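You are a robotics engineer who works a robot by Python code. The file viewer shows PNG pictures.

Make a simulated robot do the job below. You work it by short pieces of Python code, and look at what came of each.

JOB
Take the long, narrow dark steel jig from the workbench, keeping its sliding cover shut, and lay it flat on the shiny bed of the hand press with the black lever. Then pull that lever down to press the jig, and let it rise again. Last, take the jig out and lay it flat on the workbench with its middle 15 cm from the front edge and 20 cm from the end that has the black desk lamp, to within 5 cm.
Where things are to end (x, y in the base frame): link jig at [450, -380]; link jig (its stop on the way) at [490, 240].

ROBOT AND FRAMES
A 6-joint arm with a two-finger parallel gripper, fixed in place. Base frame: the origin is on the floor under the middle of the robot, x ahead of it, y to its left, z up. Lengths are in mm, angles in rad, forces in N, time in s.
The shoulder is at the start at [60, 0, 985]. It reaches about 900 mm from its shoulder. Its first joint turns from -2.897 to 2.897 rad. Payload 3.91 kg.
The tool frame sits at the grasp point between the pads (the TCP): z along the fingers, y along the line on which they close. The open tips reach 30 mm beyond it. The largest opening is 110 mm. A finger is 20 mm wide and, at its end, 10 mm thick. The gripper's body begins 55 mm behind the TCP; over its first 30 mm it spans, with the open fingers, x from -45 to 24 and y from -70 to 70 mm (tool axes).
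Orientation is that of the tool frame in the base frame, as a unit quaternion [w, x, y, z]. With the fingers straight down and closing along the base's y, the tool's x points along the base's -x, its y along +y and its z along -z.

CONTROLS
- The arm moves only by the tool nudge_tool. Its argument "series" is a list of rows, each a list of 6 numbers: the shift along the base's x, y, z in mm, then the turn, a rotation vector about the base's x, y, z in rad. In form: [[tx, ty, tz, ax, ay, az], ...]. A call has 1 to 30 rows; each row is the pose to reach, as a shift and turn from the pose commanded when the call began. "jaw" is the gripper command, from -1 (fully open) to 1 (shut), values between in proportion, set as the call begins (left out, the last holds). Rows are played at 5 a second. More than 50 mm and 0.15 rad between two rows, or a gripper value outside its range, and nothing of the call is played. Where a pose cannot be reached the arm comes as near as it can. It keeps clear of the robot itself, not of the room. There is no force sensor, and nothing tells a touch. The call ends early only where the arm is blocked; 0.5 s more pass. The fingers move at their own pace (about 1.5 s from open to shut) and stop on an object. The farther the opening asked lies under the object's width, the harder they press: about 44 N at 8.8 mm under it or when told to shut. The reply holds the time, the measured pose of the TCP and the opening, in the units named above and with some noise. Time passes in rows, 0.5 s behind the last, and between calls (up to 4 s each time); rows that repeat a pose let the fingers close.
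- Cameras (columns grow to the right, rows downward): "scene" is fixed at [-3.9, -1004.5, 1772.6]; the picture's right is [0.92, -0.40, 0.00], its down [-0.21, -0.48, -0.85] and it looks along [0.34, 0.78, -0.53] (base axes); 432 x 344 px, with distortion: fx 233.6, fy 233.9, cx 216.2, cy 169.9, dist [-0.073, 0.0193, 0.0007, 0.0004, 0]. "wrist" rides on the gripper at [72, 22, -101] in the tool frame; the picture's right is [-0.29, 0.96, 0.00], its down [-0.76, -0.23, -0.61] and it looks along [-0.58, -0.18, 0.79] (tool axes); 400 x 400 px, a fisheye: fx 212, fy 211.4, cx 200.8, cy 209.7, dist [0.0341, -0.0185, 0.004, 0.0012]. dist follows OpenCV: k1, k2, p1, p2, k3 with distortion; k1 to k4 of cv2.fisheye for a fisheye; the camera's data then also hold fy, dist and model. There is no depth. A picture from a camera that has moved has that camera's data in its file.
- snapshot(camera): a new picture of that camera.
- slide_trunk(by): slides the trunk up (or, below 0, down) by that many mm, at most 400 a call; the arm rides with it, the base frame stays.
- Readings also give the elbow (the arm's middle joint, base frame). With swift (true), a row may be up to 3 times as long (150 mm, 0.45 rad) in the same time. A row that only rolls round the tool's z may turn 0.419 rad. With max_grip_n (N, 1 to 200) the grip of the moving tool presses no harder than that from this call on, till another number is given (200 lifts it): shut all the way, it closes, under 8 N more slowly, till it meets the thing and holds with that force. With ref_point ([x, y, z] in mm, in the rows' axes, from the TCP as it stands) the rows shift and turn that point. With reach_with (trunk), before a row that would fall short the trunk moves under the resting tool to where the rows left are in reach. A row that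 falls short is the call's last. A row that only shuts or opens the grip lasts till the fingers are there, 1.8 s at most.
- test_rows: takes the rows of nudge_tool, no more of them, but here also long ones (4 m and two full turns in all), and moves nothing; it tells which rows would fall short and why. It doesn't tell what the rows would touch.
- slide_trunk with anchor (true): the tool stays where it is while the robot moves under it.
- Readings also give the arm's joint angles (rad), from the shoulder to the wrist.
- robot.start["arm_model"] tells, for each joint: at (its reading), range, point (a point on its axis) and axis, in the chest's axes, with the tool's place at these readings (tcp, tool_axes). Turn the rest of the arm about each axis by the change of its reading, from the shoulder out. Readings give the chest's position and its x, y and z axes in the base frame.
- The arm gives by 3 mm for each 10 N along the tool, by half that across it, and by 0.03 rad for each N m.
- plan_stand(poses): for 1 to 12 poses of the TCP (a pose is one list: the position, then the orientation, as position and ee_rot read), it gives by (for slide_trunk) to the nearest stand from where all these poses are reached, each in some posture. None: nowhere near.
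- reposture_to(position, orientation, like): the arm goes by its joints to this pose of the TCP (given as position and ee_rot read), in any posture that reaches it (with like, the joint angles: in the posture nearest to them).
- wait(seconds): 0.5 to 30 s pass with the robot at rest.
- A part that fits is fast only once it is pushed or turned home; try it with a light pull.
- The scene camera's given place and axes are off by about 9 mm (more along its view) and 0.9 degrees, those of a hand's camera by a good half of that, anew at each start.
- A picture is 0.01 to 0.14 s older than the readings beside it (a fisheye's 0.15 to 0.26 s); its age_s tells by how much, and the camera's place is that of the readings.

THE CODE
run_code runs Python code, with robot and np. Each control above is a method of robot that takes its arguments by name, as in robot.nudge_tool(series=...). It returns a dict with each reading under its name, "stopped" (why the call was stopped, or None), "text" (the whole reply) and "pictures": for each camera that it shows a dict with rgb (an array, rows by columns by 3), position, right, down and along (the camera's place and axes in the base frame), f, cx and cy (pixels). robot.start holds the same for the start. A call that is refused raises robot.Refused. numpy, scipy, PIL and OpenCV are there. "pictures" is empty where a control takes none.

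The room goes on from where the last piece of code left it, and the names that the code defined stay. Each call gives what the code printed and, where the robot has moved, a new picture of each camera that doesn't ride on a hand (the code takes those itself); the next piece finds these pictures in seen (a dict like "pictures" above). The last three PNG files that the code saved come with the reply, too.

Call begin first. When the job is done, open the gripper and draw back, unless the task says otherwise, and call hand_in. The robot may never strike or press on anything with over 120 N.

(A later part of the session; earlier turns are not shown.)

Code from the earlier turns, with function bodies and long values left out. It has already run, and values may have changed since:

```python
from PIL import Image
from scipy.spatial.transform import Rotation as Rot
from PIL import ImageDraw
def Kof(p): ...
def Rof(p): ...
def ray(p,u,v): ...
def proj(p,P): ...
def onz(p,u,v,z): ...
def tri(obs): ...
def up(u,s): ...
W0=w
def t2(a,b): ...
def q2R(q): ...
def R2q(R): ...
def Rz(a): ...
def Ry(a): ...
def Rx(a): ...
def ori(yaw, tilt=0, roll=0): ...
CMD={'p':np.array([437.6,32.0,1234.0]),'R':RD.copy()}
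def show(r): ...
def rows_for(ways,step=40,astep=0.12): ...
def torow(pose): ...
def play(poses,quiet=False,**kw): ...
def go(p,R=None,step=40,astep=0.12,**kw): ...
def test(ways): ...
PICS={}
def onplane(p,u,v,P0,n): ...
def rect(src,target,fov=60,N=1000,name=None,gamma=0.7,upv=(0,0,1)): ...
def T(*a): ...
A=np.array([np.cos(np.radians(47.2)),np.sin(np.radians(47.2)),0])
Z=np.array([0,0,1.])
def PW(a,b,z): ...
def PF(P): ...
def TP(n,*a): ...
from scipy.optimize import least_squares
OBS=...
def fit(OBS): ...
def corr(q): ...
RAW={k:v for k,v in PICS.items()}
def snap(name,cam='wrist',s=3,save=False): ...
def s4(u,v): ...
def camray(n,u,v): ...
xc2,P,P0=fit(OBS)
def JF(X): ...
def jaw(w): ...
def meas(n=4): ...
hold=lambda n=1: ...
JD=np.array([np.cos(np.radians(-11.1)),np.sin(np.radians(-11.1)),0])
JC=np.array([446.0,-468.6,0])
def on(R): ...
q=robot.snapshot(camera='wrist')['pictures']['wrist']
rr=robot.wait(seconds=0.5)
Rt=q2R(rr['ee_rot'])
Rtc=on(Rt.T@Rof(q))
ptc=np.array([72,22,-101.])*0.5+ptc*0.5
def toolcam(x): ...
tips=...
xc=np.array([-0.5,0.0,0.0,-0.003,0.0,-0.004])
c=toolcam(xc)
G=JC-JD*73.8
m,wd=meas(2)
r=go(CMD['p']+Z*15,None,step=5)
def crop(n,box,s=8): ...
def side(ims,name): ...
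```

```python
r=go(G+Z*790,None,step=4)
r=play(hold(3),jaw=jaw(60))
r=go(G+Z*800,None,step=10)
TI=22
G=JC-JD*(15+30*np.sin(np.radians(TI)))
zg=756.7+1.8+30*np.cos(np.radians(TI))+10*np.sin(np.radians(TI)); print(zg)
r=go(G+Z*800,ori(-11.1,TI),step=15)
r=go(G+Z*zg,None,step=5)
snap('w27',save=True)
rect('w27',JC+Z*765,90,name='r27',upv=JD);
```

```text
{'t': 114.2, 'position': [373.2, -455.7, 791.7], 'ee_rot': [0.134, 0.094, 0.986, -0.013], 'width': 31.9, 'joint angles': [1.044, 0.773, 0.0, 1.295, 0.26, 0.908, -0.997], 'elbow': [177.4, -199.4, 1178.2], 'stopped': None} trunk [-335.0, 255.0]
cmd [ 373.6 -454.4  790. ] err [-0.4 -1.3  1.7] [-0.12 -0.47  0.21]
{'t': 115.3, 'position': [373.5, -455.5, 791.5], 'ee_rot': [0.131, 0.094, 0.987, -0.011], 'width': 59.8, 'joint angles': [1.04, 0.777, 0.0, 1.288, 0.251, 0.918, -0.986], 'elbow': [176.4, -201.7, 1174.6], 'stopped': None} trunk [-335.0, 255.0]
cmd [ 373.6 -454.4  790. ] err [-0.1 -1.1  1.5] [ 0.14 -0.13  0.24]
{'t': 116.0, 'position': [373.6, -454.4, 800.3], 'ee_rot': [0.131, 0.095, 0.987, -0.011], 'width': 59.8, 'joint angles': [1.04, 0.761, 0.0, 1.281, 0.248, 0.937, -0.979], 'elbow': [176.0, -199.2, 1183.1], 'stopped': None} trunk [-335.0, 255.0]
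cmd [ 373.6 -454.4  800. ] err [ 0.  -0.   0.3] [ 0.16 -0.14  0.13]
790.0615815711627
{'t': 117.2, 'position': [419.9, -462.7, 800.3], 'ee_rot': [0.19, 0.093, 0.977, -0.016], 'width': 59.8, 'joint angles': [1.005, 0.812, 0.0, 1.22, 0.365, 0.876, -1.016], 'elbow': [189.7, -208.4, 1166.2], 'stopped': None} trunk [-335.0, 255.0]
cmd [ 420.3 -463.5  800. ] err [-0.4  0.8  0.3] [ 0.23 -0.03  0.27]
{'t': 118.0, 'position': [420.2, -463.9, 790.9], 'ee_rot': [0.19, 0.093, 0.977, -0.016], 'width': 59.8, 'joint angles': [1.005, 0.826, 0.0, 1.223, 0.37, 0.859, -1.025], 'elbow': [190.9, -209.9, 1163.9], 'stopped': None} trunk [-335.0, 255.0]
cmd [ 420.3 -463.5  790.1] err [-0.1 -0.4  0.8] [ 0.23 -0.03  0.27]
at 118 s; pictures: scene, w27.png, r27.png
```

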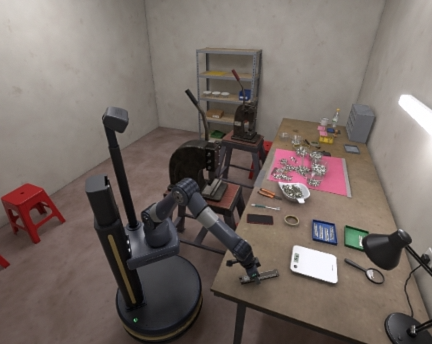

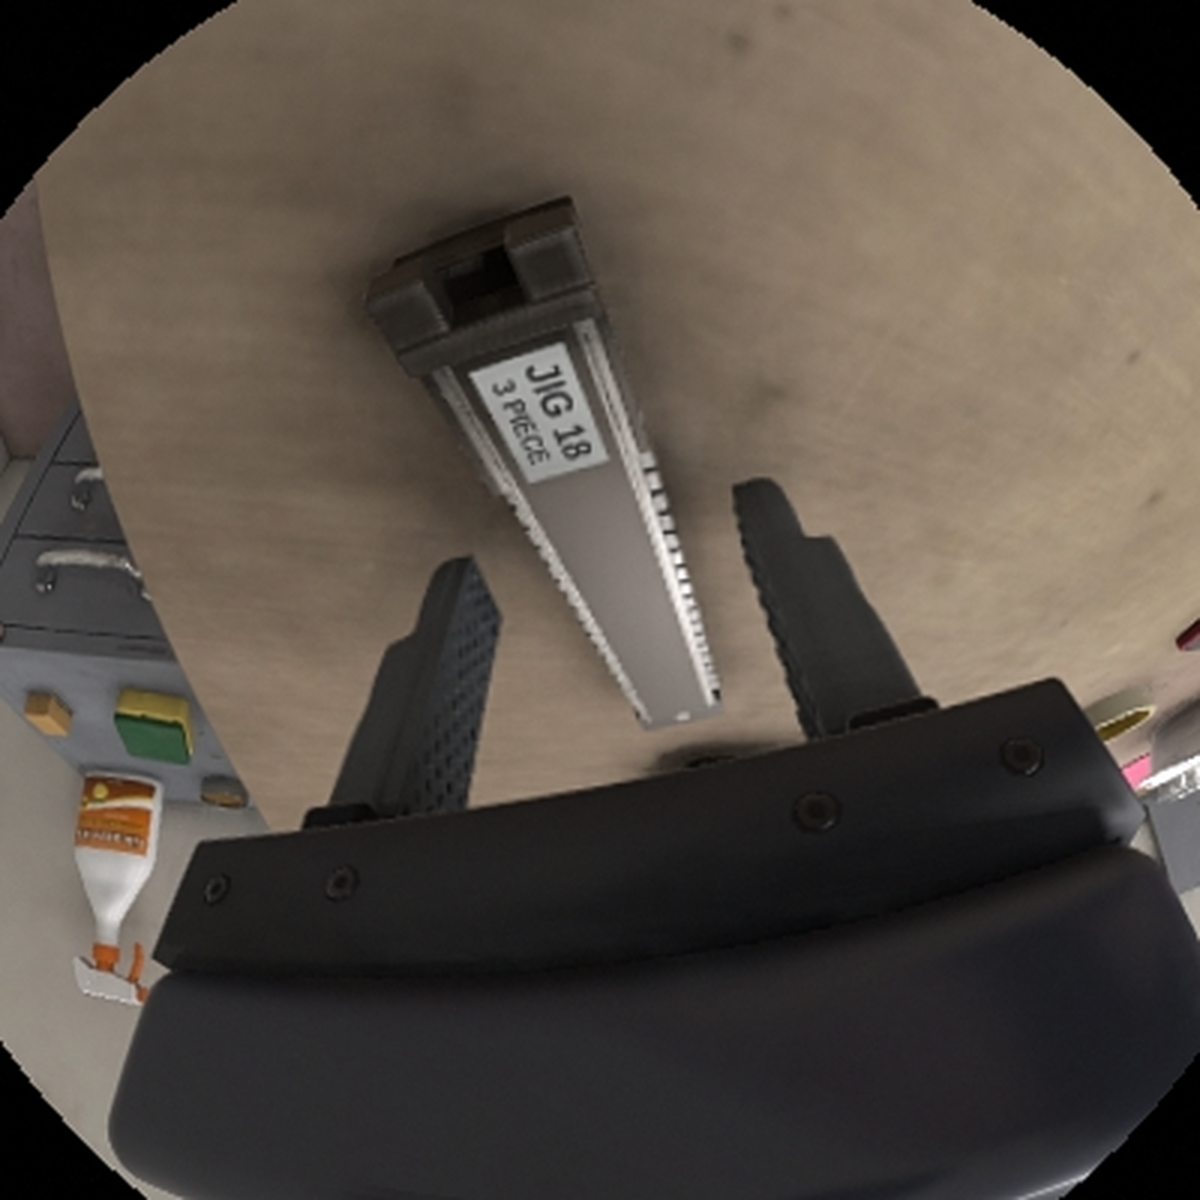

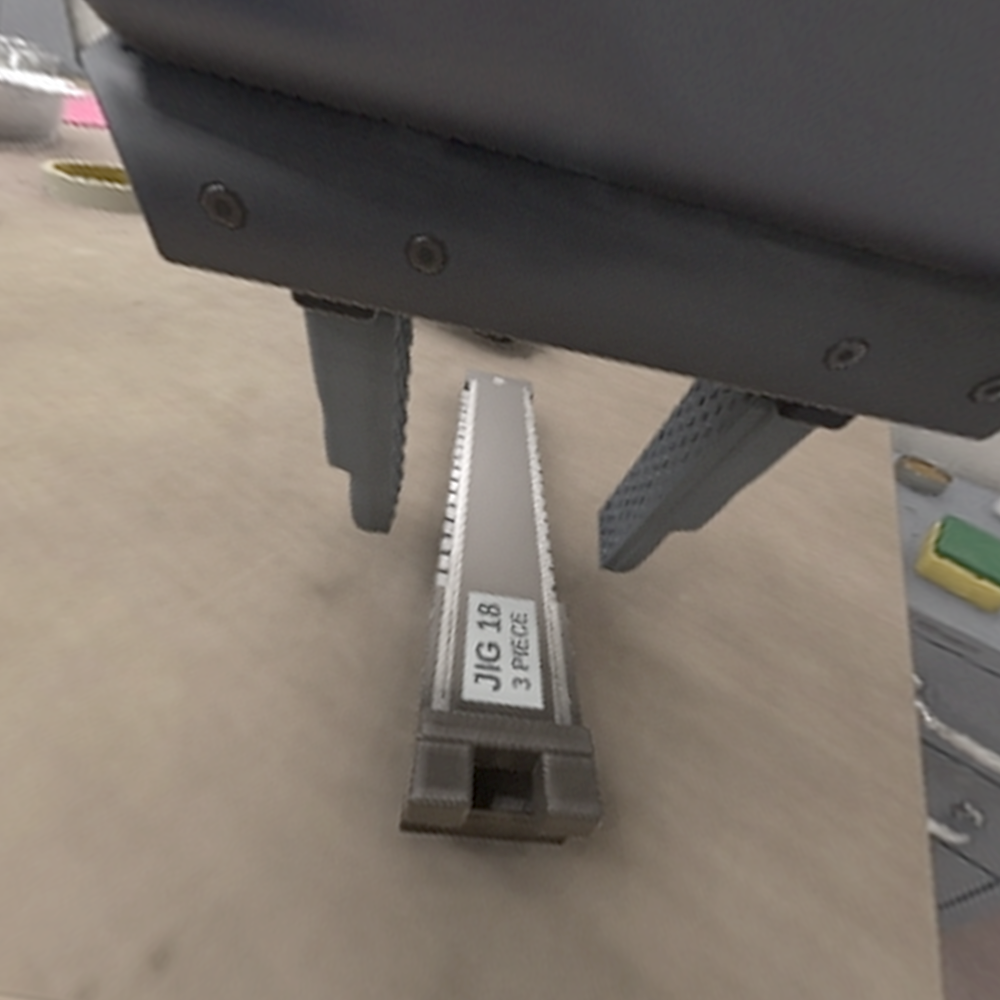

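```python
r=go(G+JD*3+Z*(zg-1.0),None,step=5)
r=play(hold(4),jaw=1,max_grip_n=10)
r=play(hold(4),jaw=1,max_grip_n=200)
GR={'p':np.array(r['position']),'R':q2R(r['ee_rot'])}
snap('w28')
r=go(CMD['p']+Z*20,None,step=5)
snap('w29')
robot.wait(seconds=4)
snap('w30')
side([crop(n,(115,55,255,255),4) for n in ('w28','w29','w30')],'c.png')
```

```text
{'t': 118.5, 'position': [424.1, -463.9, 790.5], 'ee_rot': [0.189, 0.094, 0.977, -0.017], 'width': 59.8, 'joint angles': [1.002, 0.831, 0.0, 1.216, 0.37, 0.86, -1.021], 'elbow': [193.5, -210.5, 1160.3], 'stopped': None} trunk [-335.0, 255.0]
cmd [ 423.2 -464.1  789.1] err [0.9 0.2 1.4] [0.15 0.09 0.13]
{'t': 121.5, 'position': [424.1, -464.1, 790.5], 'ee_rot': [0.19, 0.094, 0.977, -0.018], 'width': 31.9, 'joint angles': [1.002, 0.831, 0.0, 1.22, 0.368, 0.855, -1.021], 'elbow': [195.0, -212.2, 1162.4], 'stopped': None} trunk [-335.0, 255.0]
cmd [ 423.2 -464.1  789.1] err [0.9 0.  1.4] [ 0.03 -0.01  0.11]
{'t': 122.4, 'position': [424.2, -464.3, 790.5], 'ee_rot': [0.19, 0.093, 0.977, -0.017], 'width': 32.1, 'joint angles': [1.002, 0.831, 0.0, 1.216, 0.368, 0.857, -1.021], 'elbow': [194.1, -210.0, 1162.7], 'stopped': None} trunk [-335.0, 255.0]
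cmd [ 423.2 -464.1  789.1] err [ 1.  -0.2  1.4] [ 0.12 -0.02  0.25]
{'t': 123.6, 'position': [422.5, -464.7, 809.8], 'ee_rot': [0.188, 0.094, 0.978, -0.017], 'width': 32.1, 'joint angles': [1.002, 0.803, 0.0, 1.201, 0.353, 0.899, -0.998], 'elbow': [192.4, -203.7, 1173.5], 'stopped': None} trunk [-335.0, 255.0]
cmd [ 423.2 -464.1  809.1] err [-0.7 -0.6  0.7] [0.17 0.22 0.14]
at 128 s; pictures: scene, c.png
```

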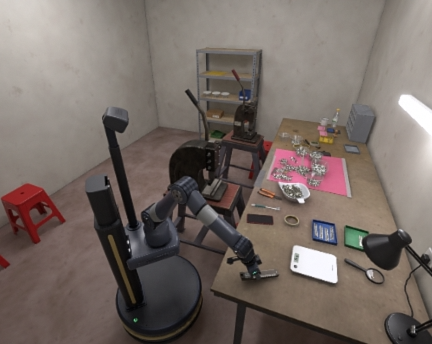

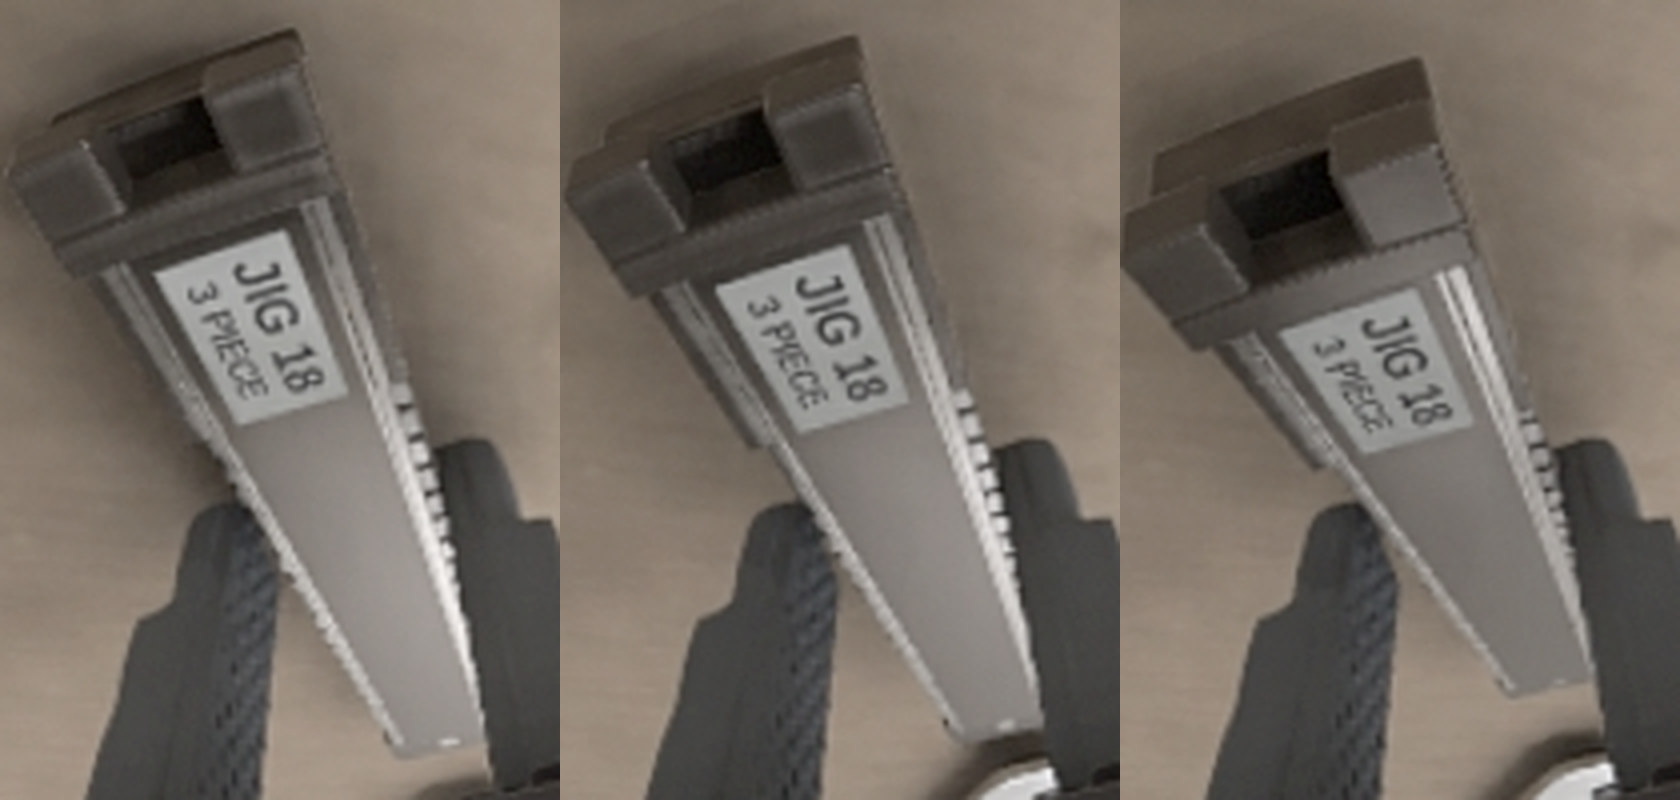

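```python
r=go(CMD['p']-Z*19,None,step=4)
r=play(hold(3),jaw=jaw(60))
snap('w31')
r=play(hold(6),jaw=1)
print(r['text'])
m,wd=meas(4); print((m-CMD['p']).round(2),wd)
snap('w32')
side([crop(n,(115,55,255,255),4) for n in ('w28','w31','w32')],'c.png')
```

```text
{'t': 128.9, 'position': [422.5, -463.2, 789.9], 'ee_rot': [0.191, 0.093, 0.977, -0.018], 'width': 32.1, 'joint angles': [1.004, 0.827, 0.0, 1.223, 0.374, 0.853, -1.028], 'elbow': [191.1, -210.2, 1162.4], 'stopped': None} trunk [-335.0, 255.0]
cmd [ 423.2 -464.1  790.1] err [-0.7  0.9 -0.2] [-0.   -0.12  0.23]
{'t': 130.1, 'position': [423.1, -464.5, 790.3], 'ee_rot': [0.192, 0.093, 0.977, -0.017], 'width': 60.0, 'joint angles': [1.004, 0.831, 0.0, 1.218, 0.374, 0.855, -1.026], 'elbow': [192.8, -210.1, 1162.8], 'stopped': None} trunk [-335.0, 255.0]
cmd [ 423.2 -464.1  790.1] err [-0.1 -0.4  0.2] [ 0.1  -0.25  0.25]
{'t': 132.5, 'position': [423.5, -464.5, 789.8], 'ee_rot': [0.191, 0.092, 0.977, -0.017], 'width': 32.1, 'joint angles': [1.002, 0.833, 0.0, 1.215, 0.37, 0.859, -1.023], 'elbow': [190.3, -211.7, 1158.5], 'stopped': None} trunk [-335.0, 255.0]
cmd [ 423.2 -464.1  790.1] err [ 0.3 -0.4 -0.3] [ 0.09 -0.13  0.36]
t: 132.5
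position: [423.5, -464.5, 789.8]
ee_rot: [0.191, 0.092, 0.977, -0.017]
width: 32.1
joint angles: [1.002, 0.833, 0.0, 1.215, 0.37, 0.859, -1.023]
elbow: [190.3, -211.7, 1158.5]
joints allow a turn about the tool's z of: [4.014, -1.92]
trunk travel left (down, up): [-335.0, 255.0]
chest position: [0.2, -1.4, 893.7]
chest axes: [[1.0, 0.0, -0.0005], [0.0, 1.0, 0.0007], [0.0005, -0.0007, 1.0]]
[ 0.3  -0.47 -0.26] 32.1
at 135 s; pictures: scene, c.png
```

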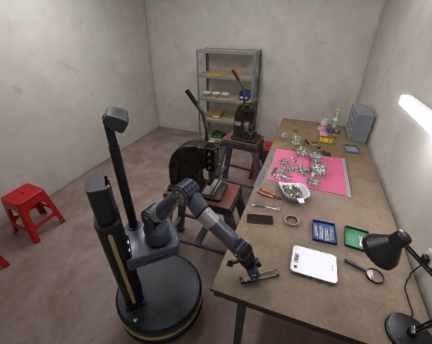

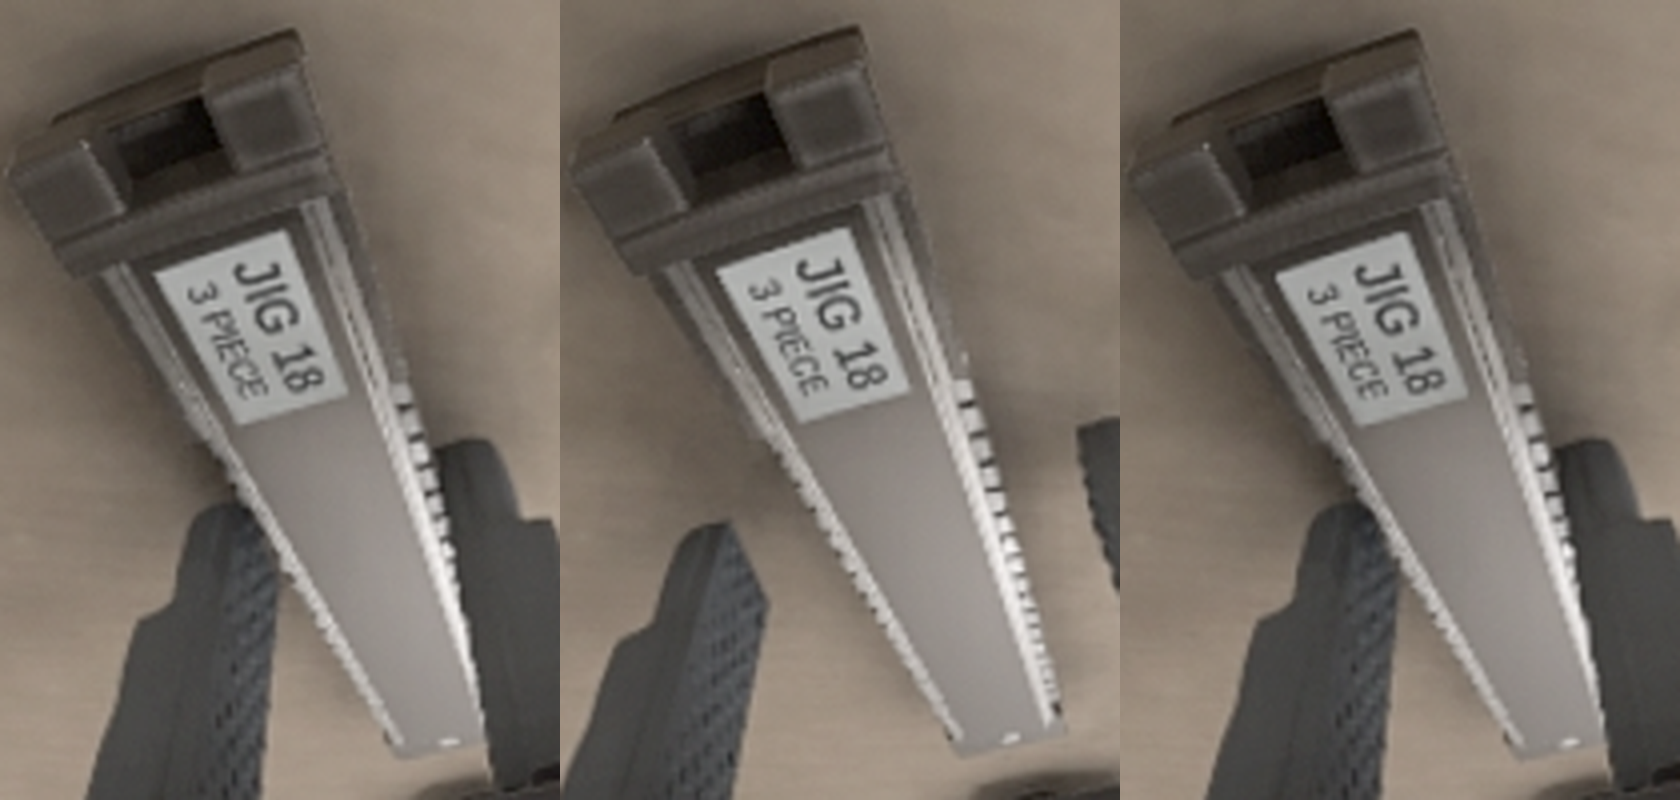

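```python
r=play(hold(3),jaw=jaw(60))
TI=20
G=JC+JD*(5-30*np.sin(np.radians(TI)))
r=go(G+Z*793,ori(-11.1,TI),step=10)
for z in (789,787.5,786,784.5,783):
    r=go(G+Z*z,None,quiet=True); m,wd=meas(1); print(z,(m-CMD['p']).round(2),wd)
    if m[2]-z>2.2: break
```

```text
{'t': 135.8, 'position': [423.7, -463.9, 789.3], 'ee_rot': [0.191, 0.093, 0.977, -0.017], 'width': 60.0, 'joint angles': [1.002, 0.831, 0.0, 1.216, 0.37, 0.859, -1.021], 'elbow': [193.8, -209.7, 1161.8], 'stopped': None} trunk [-335.0, 255.0]
cmd [ 423.2 -464.1  790.1] err [ 0.5  0.2 -0.8] [ 0.11 -0.13  0.25]
{'t': 136.6, 'position': [441.1, -467.9, 793.0], 'ee_rot': [0.173, 0.099, 0.98, -0.016], 'width': 60.0, 'joint angles': [0.969, 0.864, 0.0, 1.134, 0.307, 0.911, -0.932], 'elbow': [202.9, -210.9, 1157.2], 'stopped': None} trunk [-335.0, 255.0]
cmd [ 440.8 -467.6  793. ] err [ 0.3 -0.3  0. ] [ 0.16 -0.04 -0.41]
789 [-0.74 -0.51  1.4 ] 60.0
787.5 [-0.74 -0.11 -0.8 ] 60.0
786 [-0.94 -0.41  0.4 ] 60.0
784.5 [-0.44  0.29  0.7 ] 60.0
783 [-0.34  0.89  1.6 ] 60.0
at 142 s; pictures: scene
```

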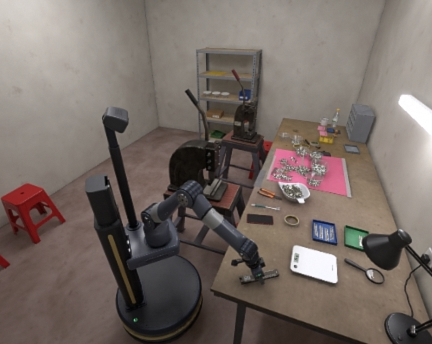

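```python
for z in (781.5,780,778.5,777):
    r=go(G+Z*z,None,quiet=True); m,wd=meas(1); print(z,(m-CMD['p']).round(2),m[2],wd,r['ee_rot'])
    if m[2]-z>3.0: break
r=go(G+Z*790,None)
```

```text
781.5 [-0.14  0.89  1.2 ] 782.7 60.0 [0.173, 0.099, 0.98, -0.016]
780 [-0.54  0.79  2.2 ] 782.2 59.7 [0.173, 0.098, 0.98, -0.018]
778.5 [-0.54  0.39  3.7 ] 782.2 59.6 [0.173, 0.098, 0.98, -0.018]
{'t': 145.4, 'position': [440.1, -468.2, 792.3], 'ee_rot': [0.173, 0.098, 0.98, -0.017], 'width': 59.9, 'joint angles': [0.97, 0.867, 0.0, 1.14, 0.311, 0.904, -0.935], 'elbow': [206.1, -212.6, 1153.3], 'stopped': None} trunk [-335.0, 255.0]
cmd [ 440.8 -467.6  790. ] err [-0.7 -0.6  2.3] [ 0.03 -0.03 -0.32]
at 145 s; pictures: scene
```

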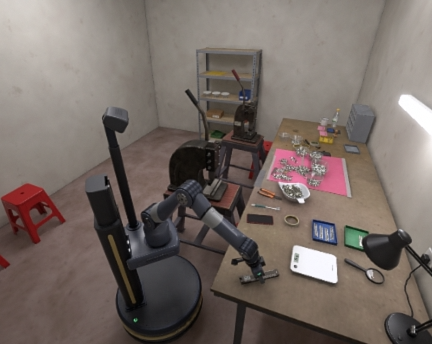

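```python
def goz(p,R=None,**kw):
    # go, then trim the height by the measured error
    r=go(p,R,quiet=True,**kw); print('err',(np.array(r['position'])-CMD['p']).round(1),r['position']); return r
G=JC-JD*73.8
r=go(G+Z*792,ori(-11.1,15),step=20)
r=goz(G+Z*783.3,step=4)
r=play(hold(6),jaw=1)
GR={'p':np.array(r['position']),'R':q2R(r['ee_rot'])}
snap('w33')
r=go(CMD['p']+Z*15,None,step=5)
snap('w34')
robot.wait(seconds=4)
snap('w35')
side([crop(n,(150,125,270,275),4) for n in ('w33','w34','w35')],'c.png')
```

```text
{'t': 146.7, 'position': [373.5, -453.9, 793.6], 'ee_rot': [0.13, 0.095, 0.987, -0.014], 'width': 59.9, 'joint angles': [1.04, 0.771, 0.0, 1.292, 0.246, 0.916, -0.983], 'elbow': [178.9, -198.4, 1176.0], 'stopped': None} trunk [-335.0, 255.0]
cmd [ 373.6 -454.4  792. ] err [-0.1  0.5  1.6] [-0.17  0.01  0.08]
err [-1.4 -1.2  1.3] [372.2, -455.6, 784.6]
{'t': 149.6, 'position': [371.7, -456.1, 784.8], 'ee_rot': [0.13, 0.094, 0.987, -0.013], 'width': 32.1, 'joint angles': [1.04, 0.785, 0.0, 1.293, 0.25, 0.902, -0.99], 'elbow': [180.6, -202.0, 1171.9], 'stopped': None} trunk [-335.0, 255.0]
cmd [ 373.6 -454.4  783.3] err [-1.9 -1.7  1.5] [-0.07  0.    0.21]
{'t': 150.8, 'position': [373.4, -455.3, 798.4], 'ee_rot': [0.128, 0.095, 0.987, -0.014], 'width': 32.2, 'joint angles': [1.038, 0.763, 0.0, 1.283, 0.237, 0.934, -0.974], 'elbow': [179.4, -200.8, 1176.2], 'stopped': None} trunk [-335.0, 255.0]
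cmd [ 373.6 -454.4  798.3] err [-0.2 -0.9  0.1] [-0.15  0.24  0.08]
at 155 s; pictures: scene, c.png
```

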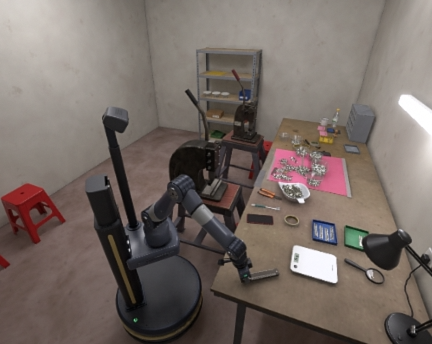

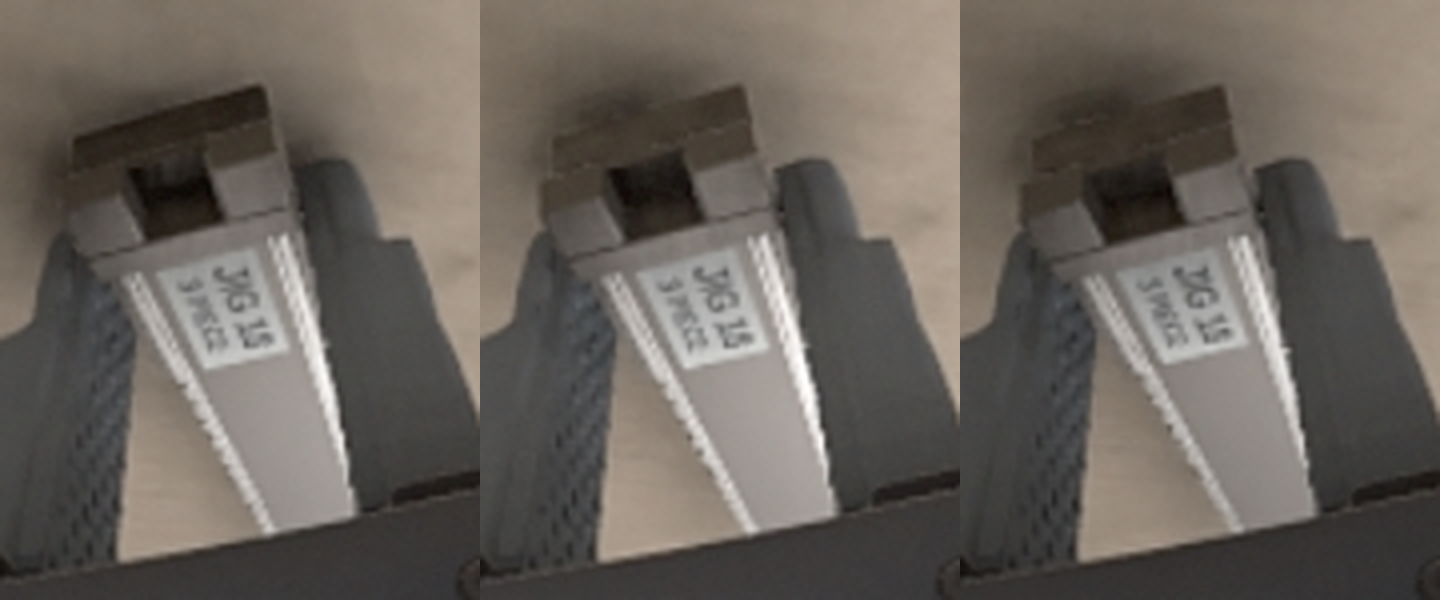

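```python
r=go(G+Z*784,None,step=4)
r=play(hold(3),jaw=jaw(60))
r=go(G+Z*794,None,step=10)
G=JC+JD*(-8-30*np.sin(np.radians(20)))
r=go(G+Z*793,ori(-11.1,20),step=15)
r=goz(G+Z*782.8,step=4)
r=play(hold(6),jaw=1)
GR={'p':np.array(r['position']),'R':q2R(r['ee_rot'])}
snap('w36')
r=go(CMD['p']+Z*20,None,step=5)
snap('w37')
robot.wait(seconds=8)
snap('w38')
side([crop(n,(105,45,255,265),4) for n in ('w36','w37','w38')],'c.png')
```

```text
{'t': 156.0, 'position': [373.3, -454.5, 785.7], 'ee_rot': [0.144, 0.095, 0.985, -0.013], 'width': 32.2, 'joint angles': [1.049, 0.778, 0.0, 1.311, 0.284, 0.881, -1.021], 'elbow': [176.0, -205.2, 1174.4], 'stopped': None} trunk [-335.0, 255.0]
cmd [ 373.6 -454.4  784. ] err [-0.3 -0.1  1.7] [-0.21 -1.61  0.1 ]
{'t': 157.1, 'position': [373.0, -455.1, 784.9], 'ee_rot': [0.13, 0.095, 0.987, -0.014], 'width': 60.1, 'joint angles': [1.038, 0.785, 0.0, 1.297, 0.248, 0.899, -0.988], 'elbow': [184.4, -202.5, 1174.6], 'stopped': None} trunk [-335.0, 255.0]
cmd [ 373.6 -454.4  784. ] err [-0.6 -0.7  0.9] [-0.17  0.01  0.08]
{'t': 157.8, 'position': [374.5, -453.7, 794.6], 'ee_rot': [0.13, 0.095, 0.987, -0.014], 'width': 60.1, 'joint angles': [1.04, 0.77, 0.0, 1.288, 0.244, 0.923, -0.981], 'elbow': [176.8, -197.5, 1178.2], 'stopped': None} trunk [-335.0, 255.0]
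cmd [ 373.6 -454.4  794. ] err [0.9 0.7 0.6] [-0.17  0.01  0.08]
{'t': 159.1, 'position': [426.9, -464.6, 793.5], 'ee_rot': [0.173, 0.093, 0.98, -0.015], 'width': 60.1, 'joint angles': [0.988, 0.84, 0.0, 1.18, 0.319, 0.899, -0.969], 'elbow': [199.4, -208.0, 1159.2], 'stopped': None} trunk [-335.0, 255.0]
cmd [ 428.1 -465.1  793. ] err [-1.2  0.5  0.5] [ 0.15 -0.04  0.29]
err [-0.1 -1.9  0.6] [428.0, -467.0, 783.4]
{'t': 162.0, 'position': [428.1, -466.0, 784.2], 'ee_rot': [0.174, 0.093, 0.98, -0.015], 'width': 31.9, 'joint angles': [0.988, 0.857, 0.0, 1.183, 0.326, 0.878, -0.979], 'elbow': [202.6, -211.4, 1154.3], 'stopped': None} trunk [-335.0, 255.0]
cmd [ 428.1 -465.1  782.8] err [ 0.  -0.9  1.4] [ 0.14 -0.15  0.29]
{'t': 163.2, 'position': [428.8, -465.5, 803.6], 'ee_rot': [0.172, 0.094, 0.98, -0.015], 'width': 31.9, 'joint angles': [0.988, 0.827, 0.0, 1.166, 0.311, 0.925, -0.956], 'elbow': [198.0, -208.1, 1160.7], 'stopped': None} trunk [-335.0, 255.0]
cmd [ 428.1 -465.1  802.8] err [ 0.7 -0.4  0.8] [0.19 0.07 0.17]
at 171 s; pictures: scene, c.png
```

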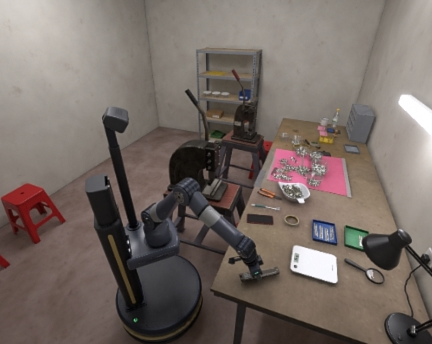

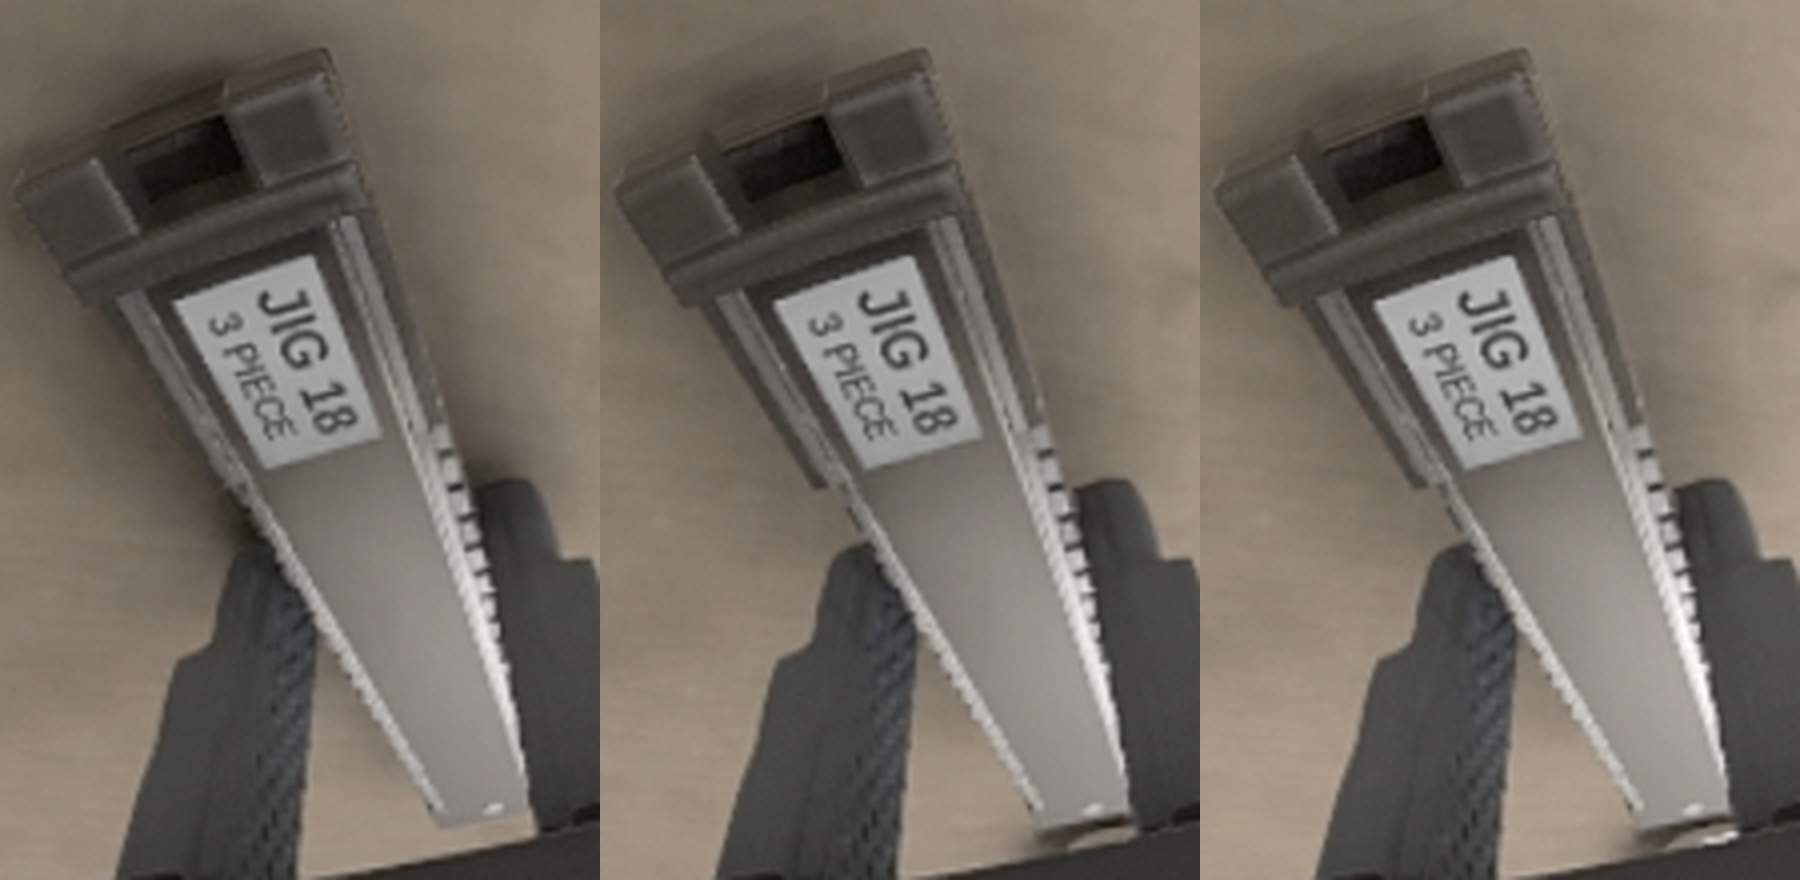

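```python
OBS['dot2']=[('w22',up(463,3),up(165,3)),('r23',495,306)]
OBS['dot']+=[('w19',up(470,3),up(170,3))]
OBS['label nL']+=[('r18',444,514)];OBS['label nR']+=[('r18',530,516)];OBS['label fL']+=[('r18',448,378)];OBS['label fR']+=[('r18',529,379)]
def fit2(OBS):
    data={k:[camray(*x) for x in v] for k,v in OBS.items()}
    def pts(x):
        dR=Rot.from_rotvec(x[3:6]).as_matrix();res=[];P={}
        for k,v in data.items():
            Aa=np.zeros((3,3));b=np.zeros(3);rs=[]
            for o,R,dc in v:
                o2=o+R@x[:3];d=R@dR@dc;M=np.eye(3)-np.outer(d,d);Aa+=M;b+=M@o2;rs.append((o2,M))
            X=np.linalg.solve(Aa,b);P[k]=X
            for o2,M in rs: res+=list(M@(X-o2)/np.hypot(1.0,np.linalg.norm(X-o2)*0.004))
        for k in ('nearL bot','farL bot','spot'): res.append((P[k][2]-750.6)/0.6)
        c=toolcam(x)
        res.append((onz(c,up(540,3),up(99,3),23)[1]+onz(c,up(376,3),up(162,3),23)[1])/2/0.5)
        res.append((onz(c,up(631,3),up(724,3),19.5)[1]+onz(c,up(691,3),up(715,3),19.5)[1])/2/0.5)
        return np.array(res+list(x[:3]/3.5)+list(x[3:6]/0.006)),P
    s=least_squares(lambda x:pts(x)[0],np.zeros(6),loss='soft_l1',x_scale=[1,1,1,.003,.003,.003])
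    print('rms',np.sqrt(np.mean(pts(np.zeros(6))[0]**2)),np.sqrt(np.mean(s.fun**2)),s.x.round(4),s.fun[-11:].round(1))
    return s.x,pts(s.x)[1]
xc3,P=fit2(OBS)
for k in P:
    if k[:3] in ('bar','ram','bed','rai','gui','Hto','Hbo','nea','sta'): print(k,P[k].round(1),PF(P[k]))
xc=xc3
for n in ('w1','w2','w3','w13'): PICS['c'+n]=corr(RAW[n])
PICS['cw0']=corr(W0)
ims=[Image.fromarray(rect('c'+n,PW(-45,-5,1000),28,N=560,gamma=0.55,name='z'+n)['rgb']) for n in ('w0','w1','w13')]
side(ims,'c.png')
```

```text
rms 0.6994181616470304 0.5869559304534973 [-2.0024e+00 -2.3115e+00  7.6120e-01  5.0000e-04  1.0100e-02 -9.8000e-03] [ 0.5  0.2  1.   0.5  3.6 -0.6 -0.7  0.2  0.1  1.7 -1.6]
nearL top [ 368.1 -408.2  764.5] [-595.9  351.6  764.5]
nearR top [ 351.9 -434.9  765.3] [-626.6  357.9  765.3]
nearL bot [ 368.4 -407.4  750.9] [-595.2  351.4  750.9]
bar nfb [483.5 227.5 820.6] [-51.1   4.3 820.6]
bar nft [483.4 227.9 842.6] [-50.9   4.1 842.6]
bar nbt [468.6 242.  842.6] [-50.6 -16.4 842.6]
bar ffb [568.5 319.6 821. ] [ 74.3   4.2 821. ]
bar fft [568.3 319.3 842.5] [ 73.9   4.3 842.5]
ram nfb [519.8 251.4 844.2] [ -8.9  14.7 844.2]
ram nbb [490.2 279.5 843.8] [ -8.4 -26.  843.8]
bed nb [419.8 233.5 771.9] [-90.  -46.4 771.9]
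bed nf [482.2 177.8 771.4] [-88.5  37.3 771.4]
bed ff [615.5 322.4 771.6] [108.2  36.8 771.6]
bed fb [557.6 380.9 770.5] [111.8 -45.5 770.5]
rail n [470.8 189.9 776.3] [-87.3  20.7 776.3]
stand c [550.1  62.8 719.3] [-126.7  165.2  719.3]
stand cf [741.3 265.7 725.1] [152.1 167.6 725.1]
stand cb [186.1 396.3 718.5] [-129.3 -328.5  718.5]
guide [510.  218.9 930.6] [-39.4  29.7 930.6]
rail nbb [466.5 192.2 774.4] [-88.6  15.9 774.4]
rail nft [472.4 188.5 780.3] [-87.2  22.7 780.3]
rail fft [607.  327.2 782.1] [106.   27.3 782.1]
ramtop ff [ 548.5  278.8 1132.9] [  30.7   17.2 1132.9]
ramtop nf [ 520.   249.  1132.4] [ -10.5   16.6 1132.4]
ramtop nb [ 491.3  276.2 1132.5] [ -10.1  -23.  1132.5]
ramtop fb [ 519.7  306.1 1131.7] [  31.1  -22.5 1131.7]
Htop [ 423.5  465.5 1421.6] [  82.7 -201.3 1421.6]
Hbot [ 472.4  421.7 1336.6] [  83.8 -135.7 1336.6]
at 171 s; pictures: zw1.png, zw13.png, c.png
```

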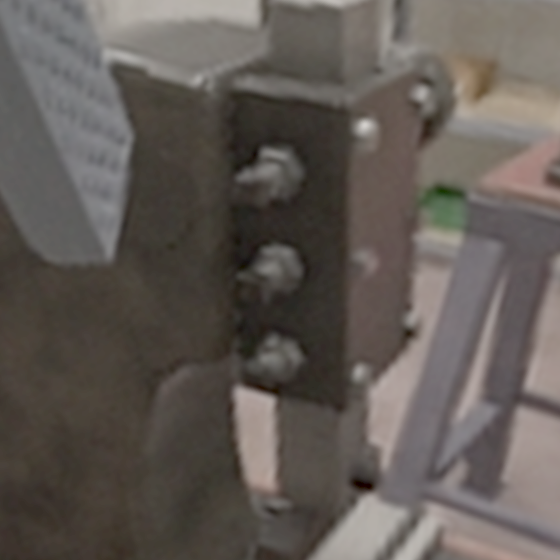

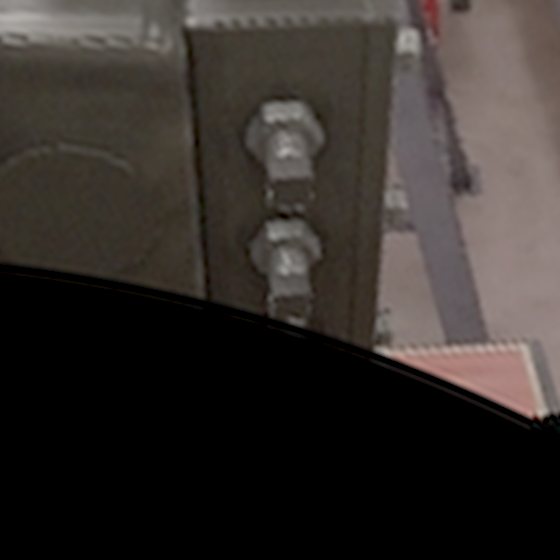

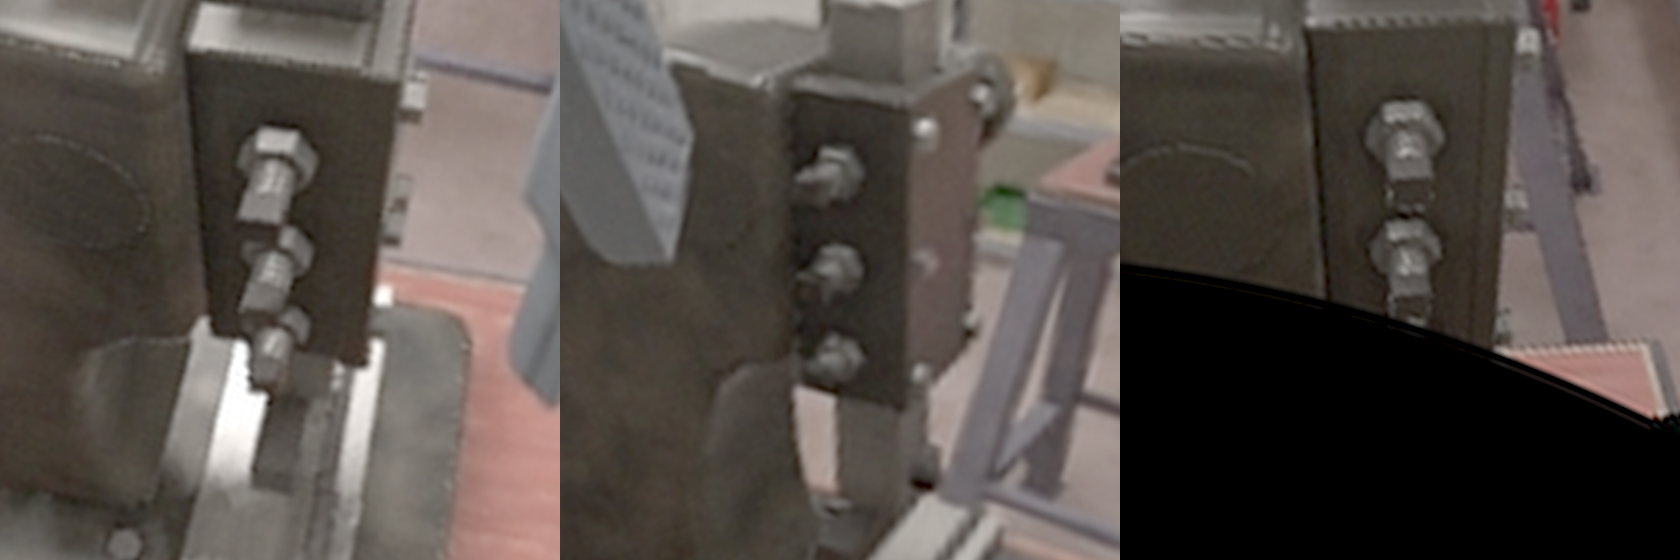

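```python
TP('bolt1 tip',('zw0',258,226),('zw1',240,181),('zw13',291,195))
TP('bolt2 tip',('zw0',258,312),('zw1',243,281),('zw13',290,310))
TP('bolt3 tip',('zw0',263,382),('zw1',258,367))
TP('guide top nf',('zw0',397,82),('zw1',349,107),('zw13',393,22))
TP('boss',('zw0',68,192),('zw13',63,212))
for a_ in (-30,-35,-40): print(PF(onplane(PICS['zw0'],68,192,PW(a_,0,0),A)),PF(onplane(PICS['zw13'],63,212,PW(a_,0,0),A)))
```

```text
bolt1 tip [ 461.5  219.9 1061.8] PF [ -71.6   -6.6 1061.8] [3.5, 4.3, 3.1]
bolt2 tip [ 462.3  221.2 1011. ] PF [ -70.1   -6.9 1011. ] [3.5, 4.1, 3.6]
bolt3 tip [466.  225.3 959.2] PF [-64.6  -6.9 959.2] [0.6, 0.6]
guide top nf [ 512.8  225.  1092.3] PF [ -33.    27.6 1092.3] [1.6, 3.6, 3.0]
boss [ 425.9  281.  1041. ] PF [ -51.   -74.2 1041. ] [0.1, 0.1]
[ -30.   -85.4 1011.7] [ -30.   -78.  1022.6]
[ -35.   -82.7 1018.7] [ -35.   -77.  1026.9]
[ -40.   -80.1 1025.7] [ -40.   -76.1 1031.3]
at 171 s; pictures: none, as the robot has not moved
```

```python
r=go(CMD['p']+Z*100,None,step=20)
r=go(CMD['p'],ori(-35,20),astep=0.08)
q=snap('s2','scene')
# average several frames
fr=[snap('s2','scene')['rgb'].astype(float) for _ in range(4)]
q=dict(q); q['rgb']=np.mean(fr,0).astype(np.uint8)
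Rt=q2R(r['ee_rot']);pt=np.array(r['position'])
v=rect(q,pt+Rt@np.array([0,0,-100.]),24,N=1000,gamma=0.6)
im=Image.fromarray(v['rgb']);d=ImageDraw.Draw(im)
for x in (-45,0,45):
    for z in (30,0,-55,-85,-120,-150,-205,-250):
        u=proj(v,pt+Rt@np.array([x,0,z]))[0]; d.ellipse([u[0]-3,u[1]-3,u[0]+3,u[1]+3],fill=(255,0,0) if x<0 else (0,255,0))
        if x<0:d.text((u[0]+6,u[1]),str(z),fill=(255,255,0))
im.save('c.png')
```

```text
{'t': 172.8, 'position': [427.8, -465.2, 903.4], 'ee_rot': [0.173, 0.094, 0.98, -0.015], 'width': 31.9, 'joint angles': [0.986, 0.717, 0.0, 1.038, 0.271, 1.154, -0.876], 'elbow': [180.3, -182.2, 1186.7], 'stopped': None} trunk [-335.0, 255.0]
cmd [ 428.1 -465.1  902.8] err [-0.3 -0.1  0.6] [ 0.17 -0.04  0.17]
{'t': 174.3, 'position': [427.5, -466.7, 902.5], 'ee_rot': [0.166, 0.297, 0.939, -0.05], 'width': 31.9, 'joint angles': [0.941, 0.675, 0.0, 1.112, 0.133, 1.028, -0.379], 'elbow': [179.8, -164.6, 1196.2], 'stopped': None} trunk [-335.0, 255.0]
cmd [ 428.1 -465.1  902.8] err [-0.6 -1.6 -0.3] [ 0.24 -0.13 -0.06]
at 174 s; pictures: scene, c.png
```

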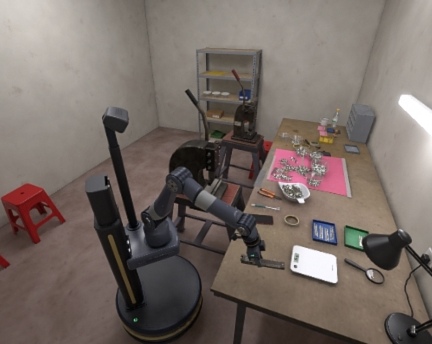

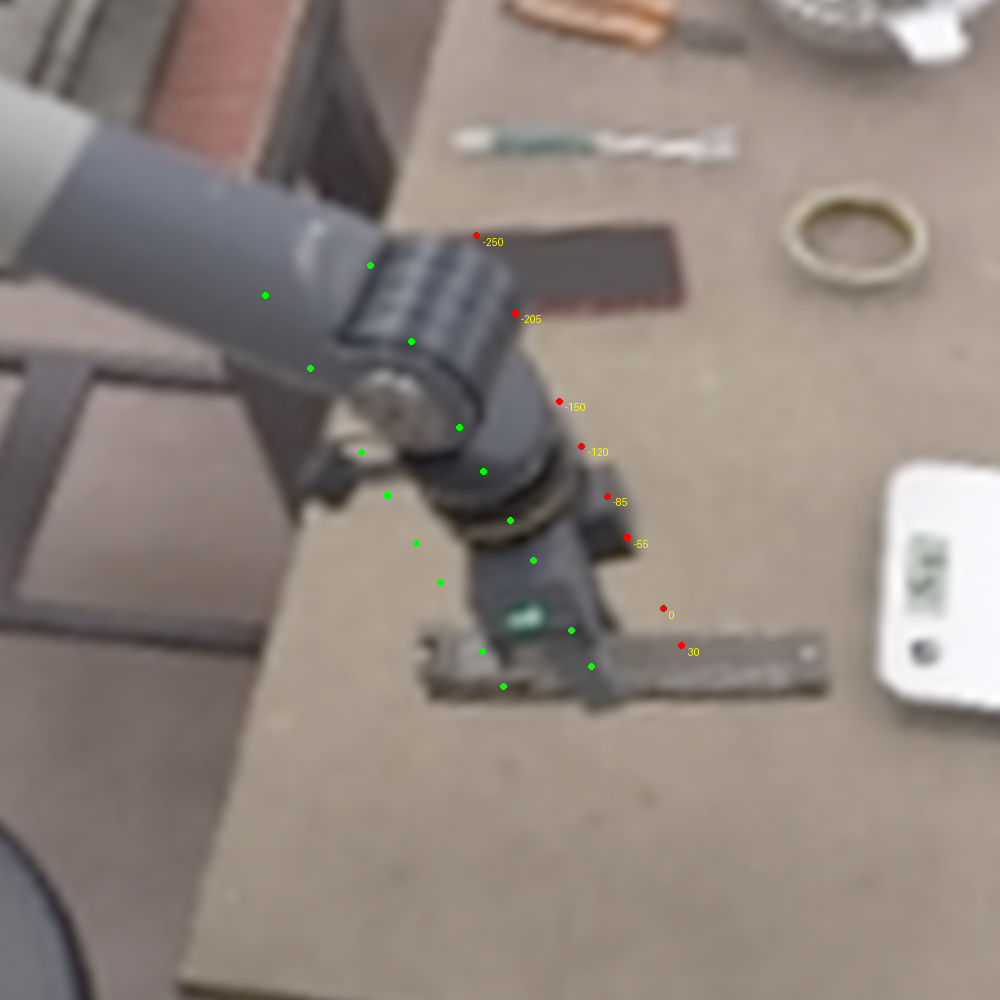

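```python
YA=46.8
ws=[((420,-150,900),ori(15,20)),(PW(-225,-15,880),ori(YA,20))]
test(ws)
r=play(rows_for(ws,step=25,astep=0.07))
r=robot.slide_trunk(by=-130,anchor=True); show(r)
r=go(PW(-215,-15,822),None,step=15)
snap('w39',save=True); rect('w39',PW(-100,-10,785),70,name='r39',gamma=0.6);
```

```text
every row is in reach
{'t': 180.5, 'position': [351.0, 111.6, 880.3], 'ee_rot': [0.159, -0.392, 0.904, 0.067], 'width': 31.9, 'joint angles': [-0.244, -0.007, 0.0, 2.068, 0.258, 0.798, -0.728], 'elbow': [24.9, -8.9, 1257.2], 'stopped': None} trunk [-335.0, 255.0]
cmd [351.1 113.1 880. ] err [-0.1 -1.5  0.3] [-0.24 -0.05  0.05]
{'t': 183.2, 'position': [350.9, 111.9, 880.8], 'ee_rot': [0.159, -0.392, 0.904, 0.067], 'width': 31.9, 'joint angles': [-0.246, -0.15, 0.0, 1.773, 0.195, 1.225, -0.609], 'elbow': [-23.8, -18.8, 1121.4], 'stopped': None} trunk [-205.0, 385.0]
{'t': 184.3, 'position': [356.7, 118.8, 822.6], 'ee_rot': [0.16, -0.391, 0.904, 0.067], 'width': 31.9, 'joint angles': [-0.271, -0.084, 0.0, 1.901, 0.206, 1.031, -0.627], 'elbow': [2.8, -14.7, 1125.5], 'stopped': None} trunk [-205.0, 385.0]
cmd [357.9 120.4 822. ] err [-1.2 -1.6  0.6] [-0.17 -0.15 -0.06]
at 184 s; pictures: scene, w39.png, r39.png
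```

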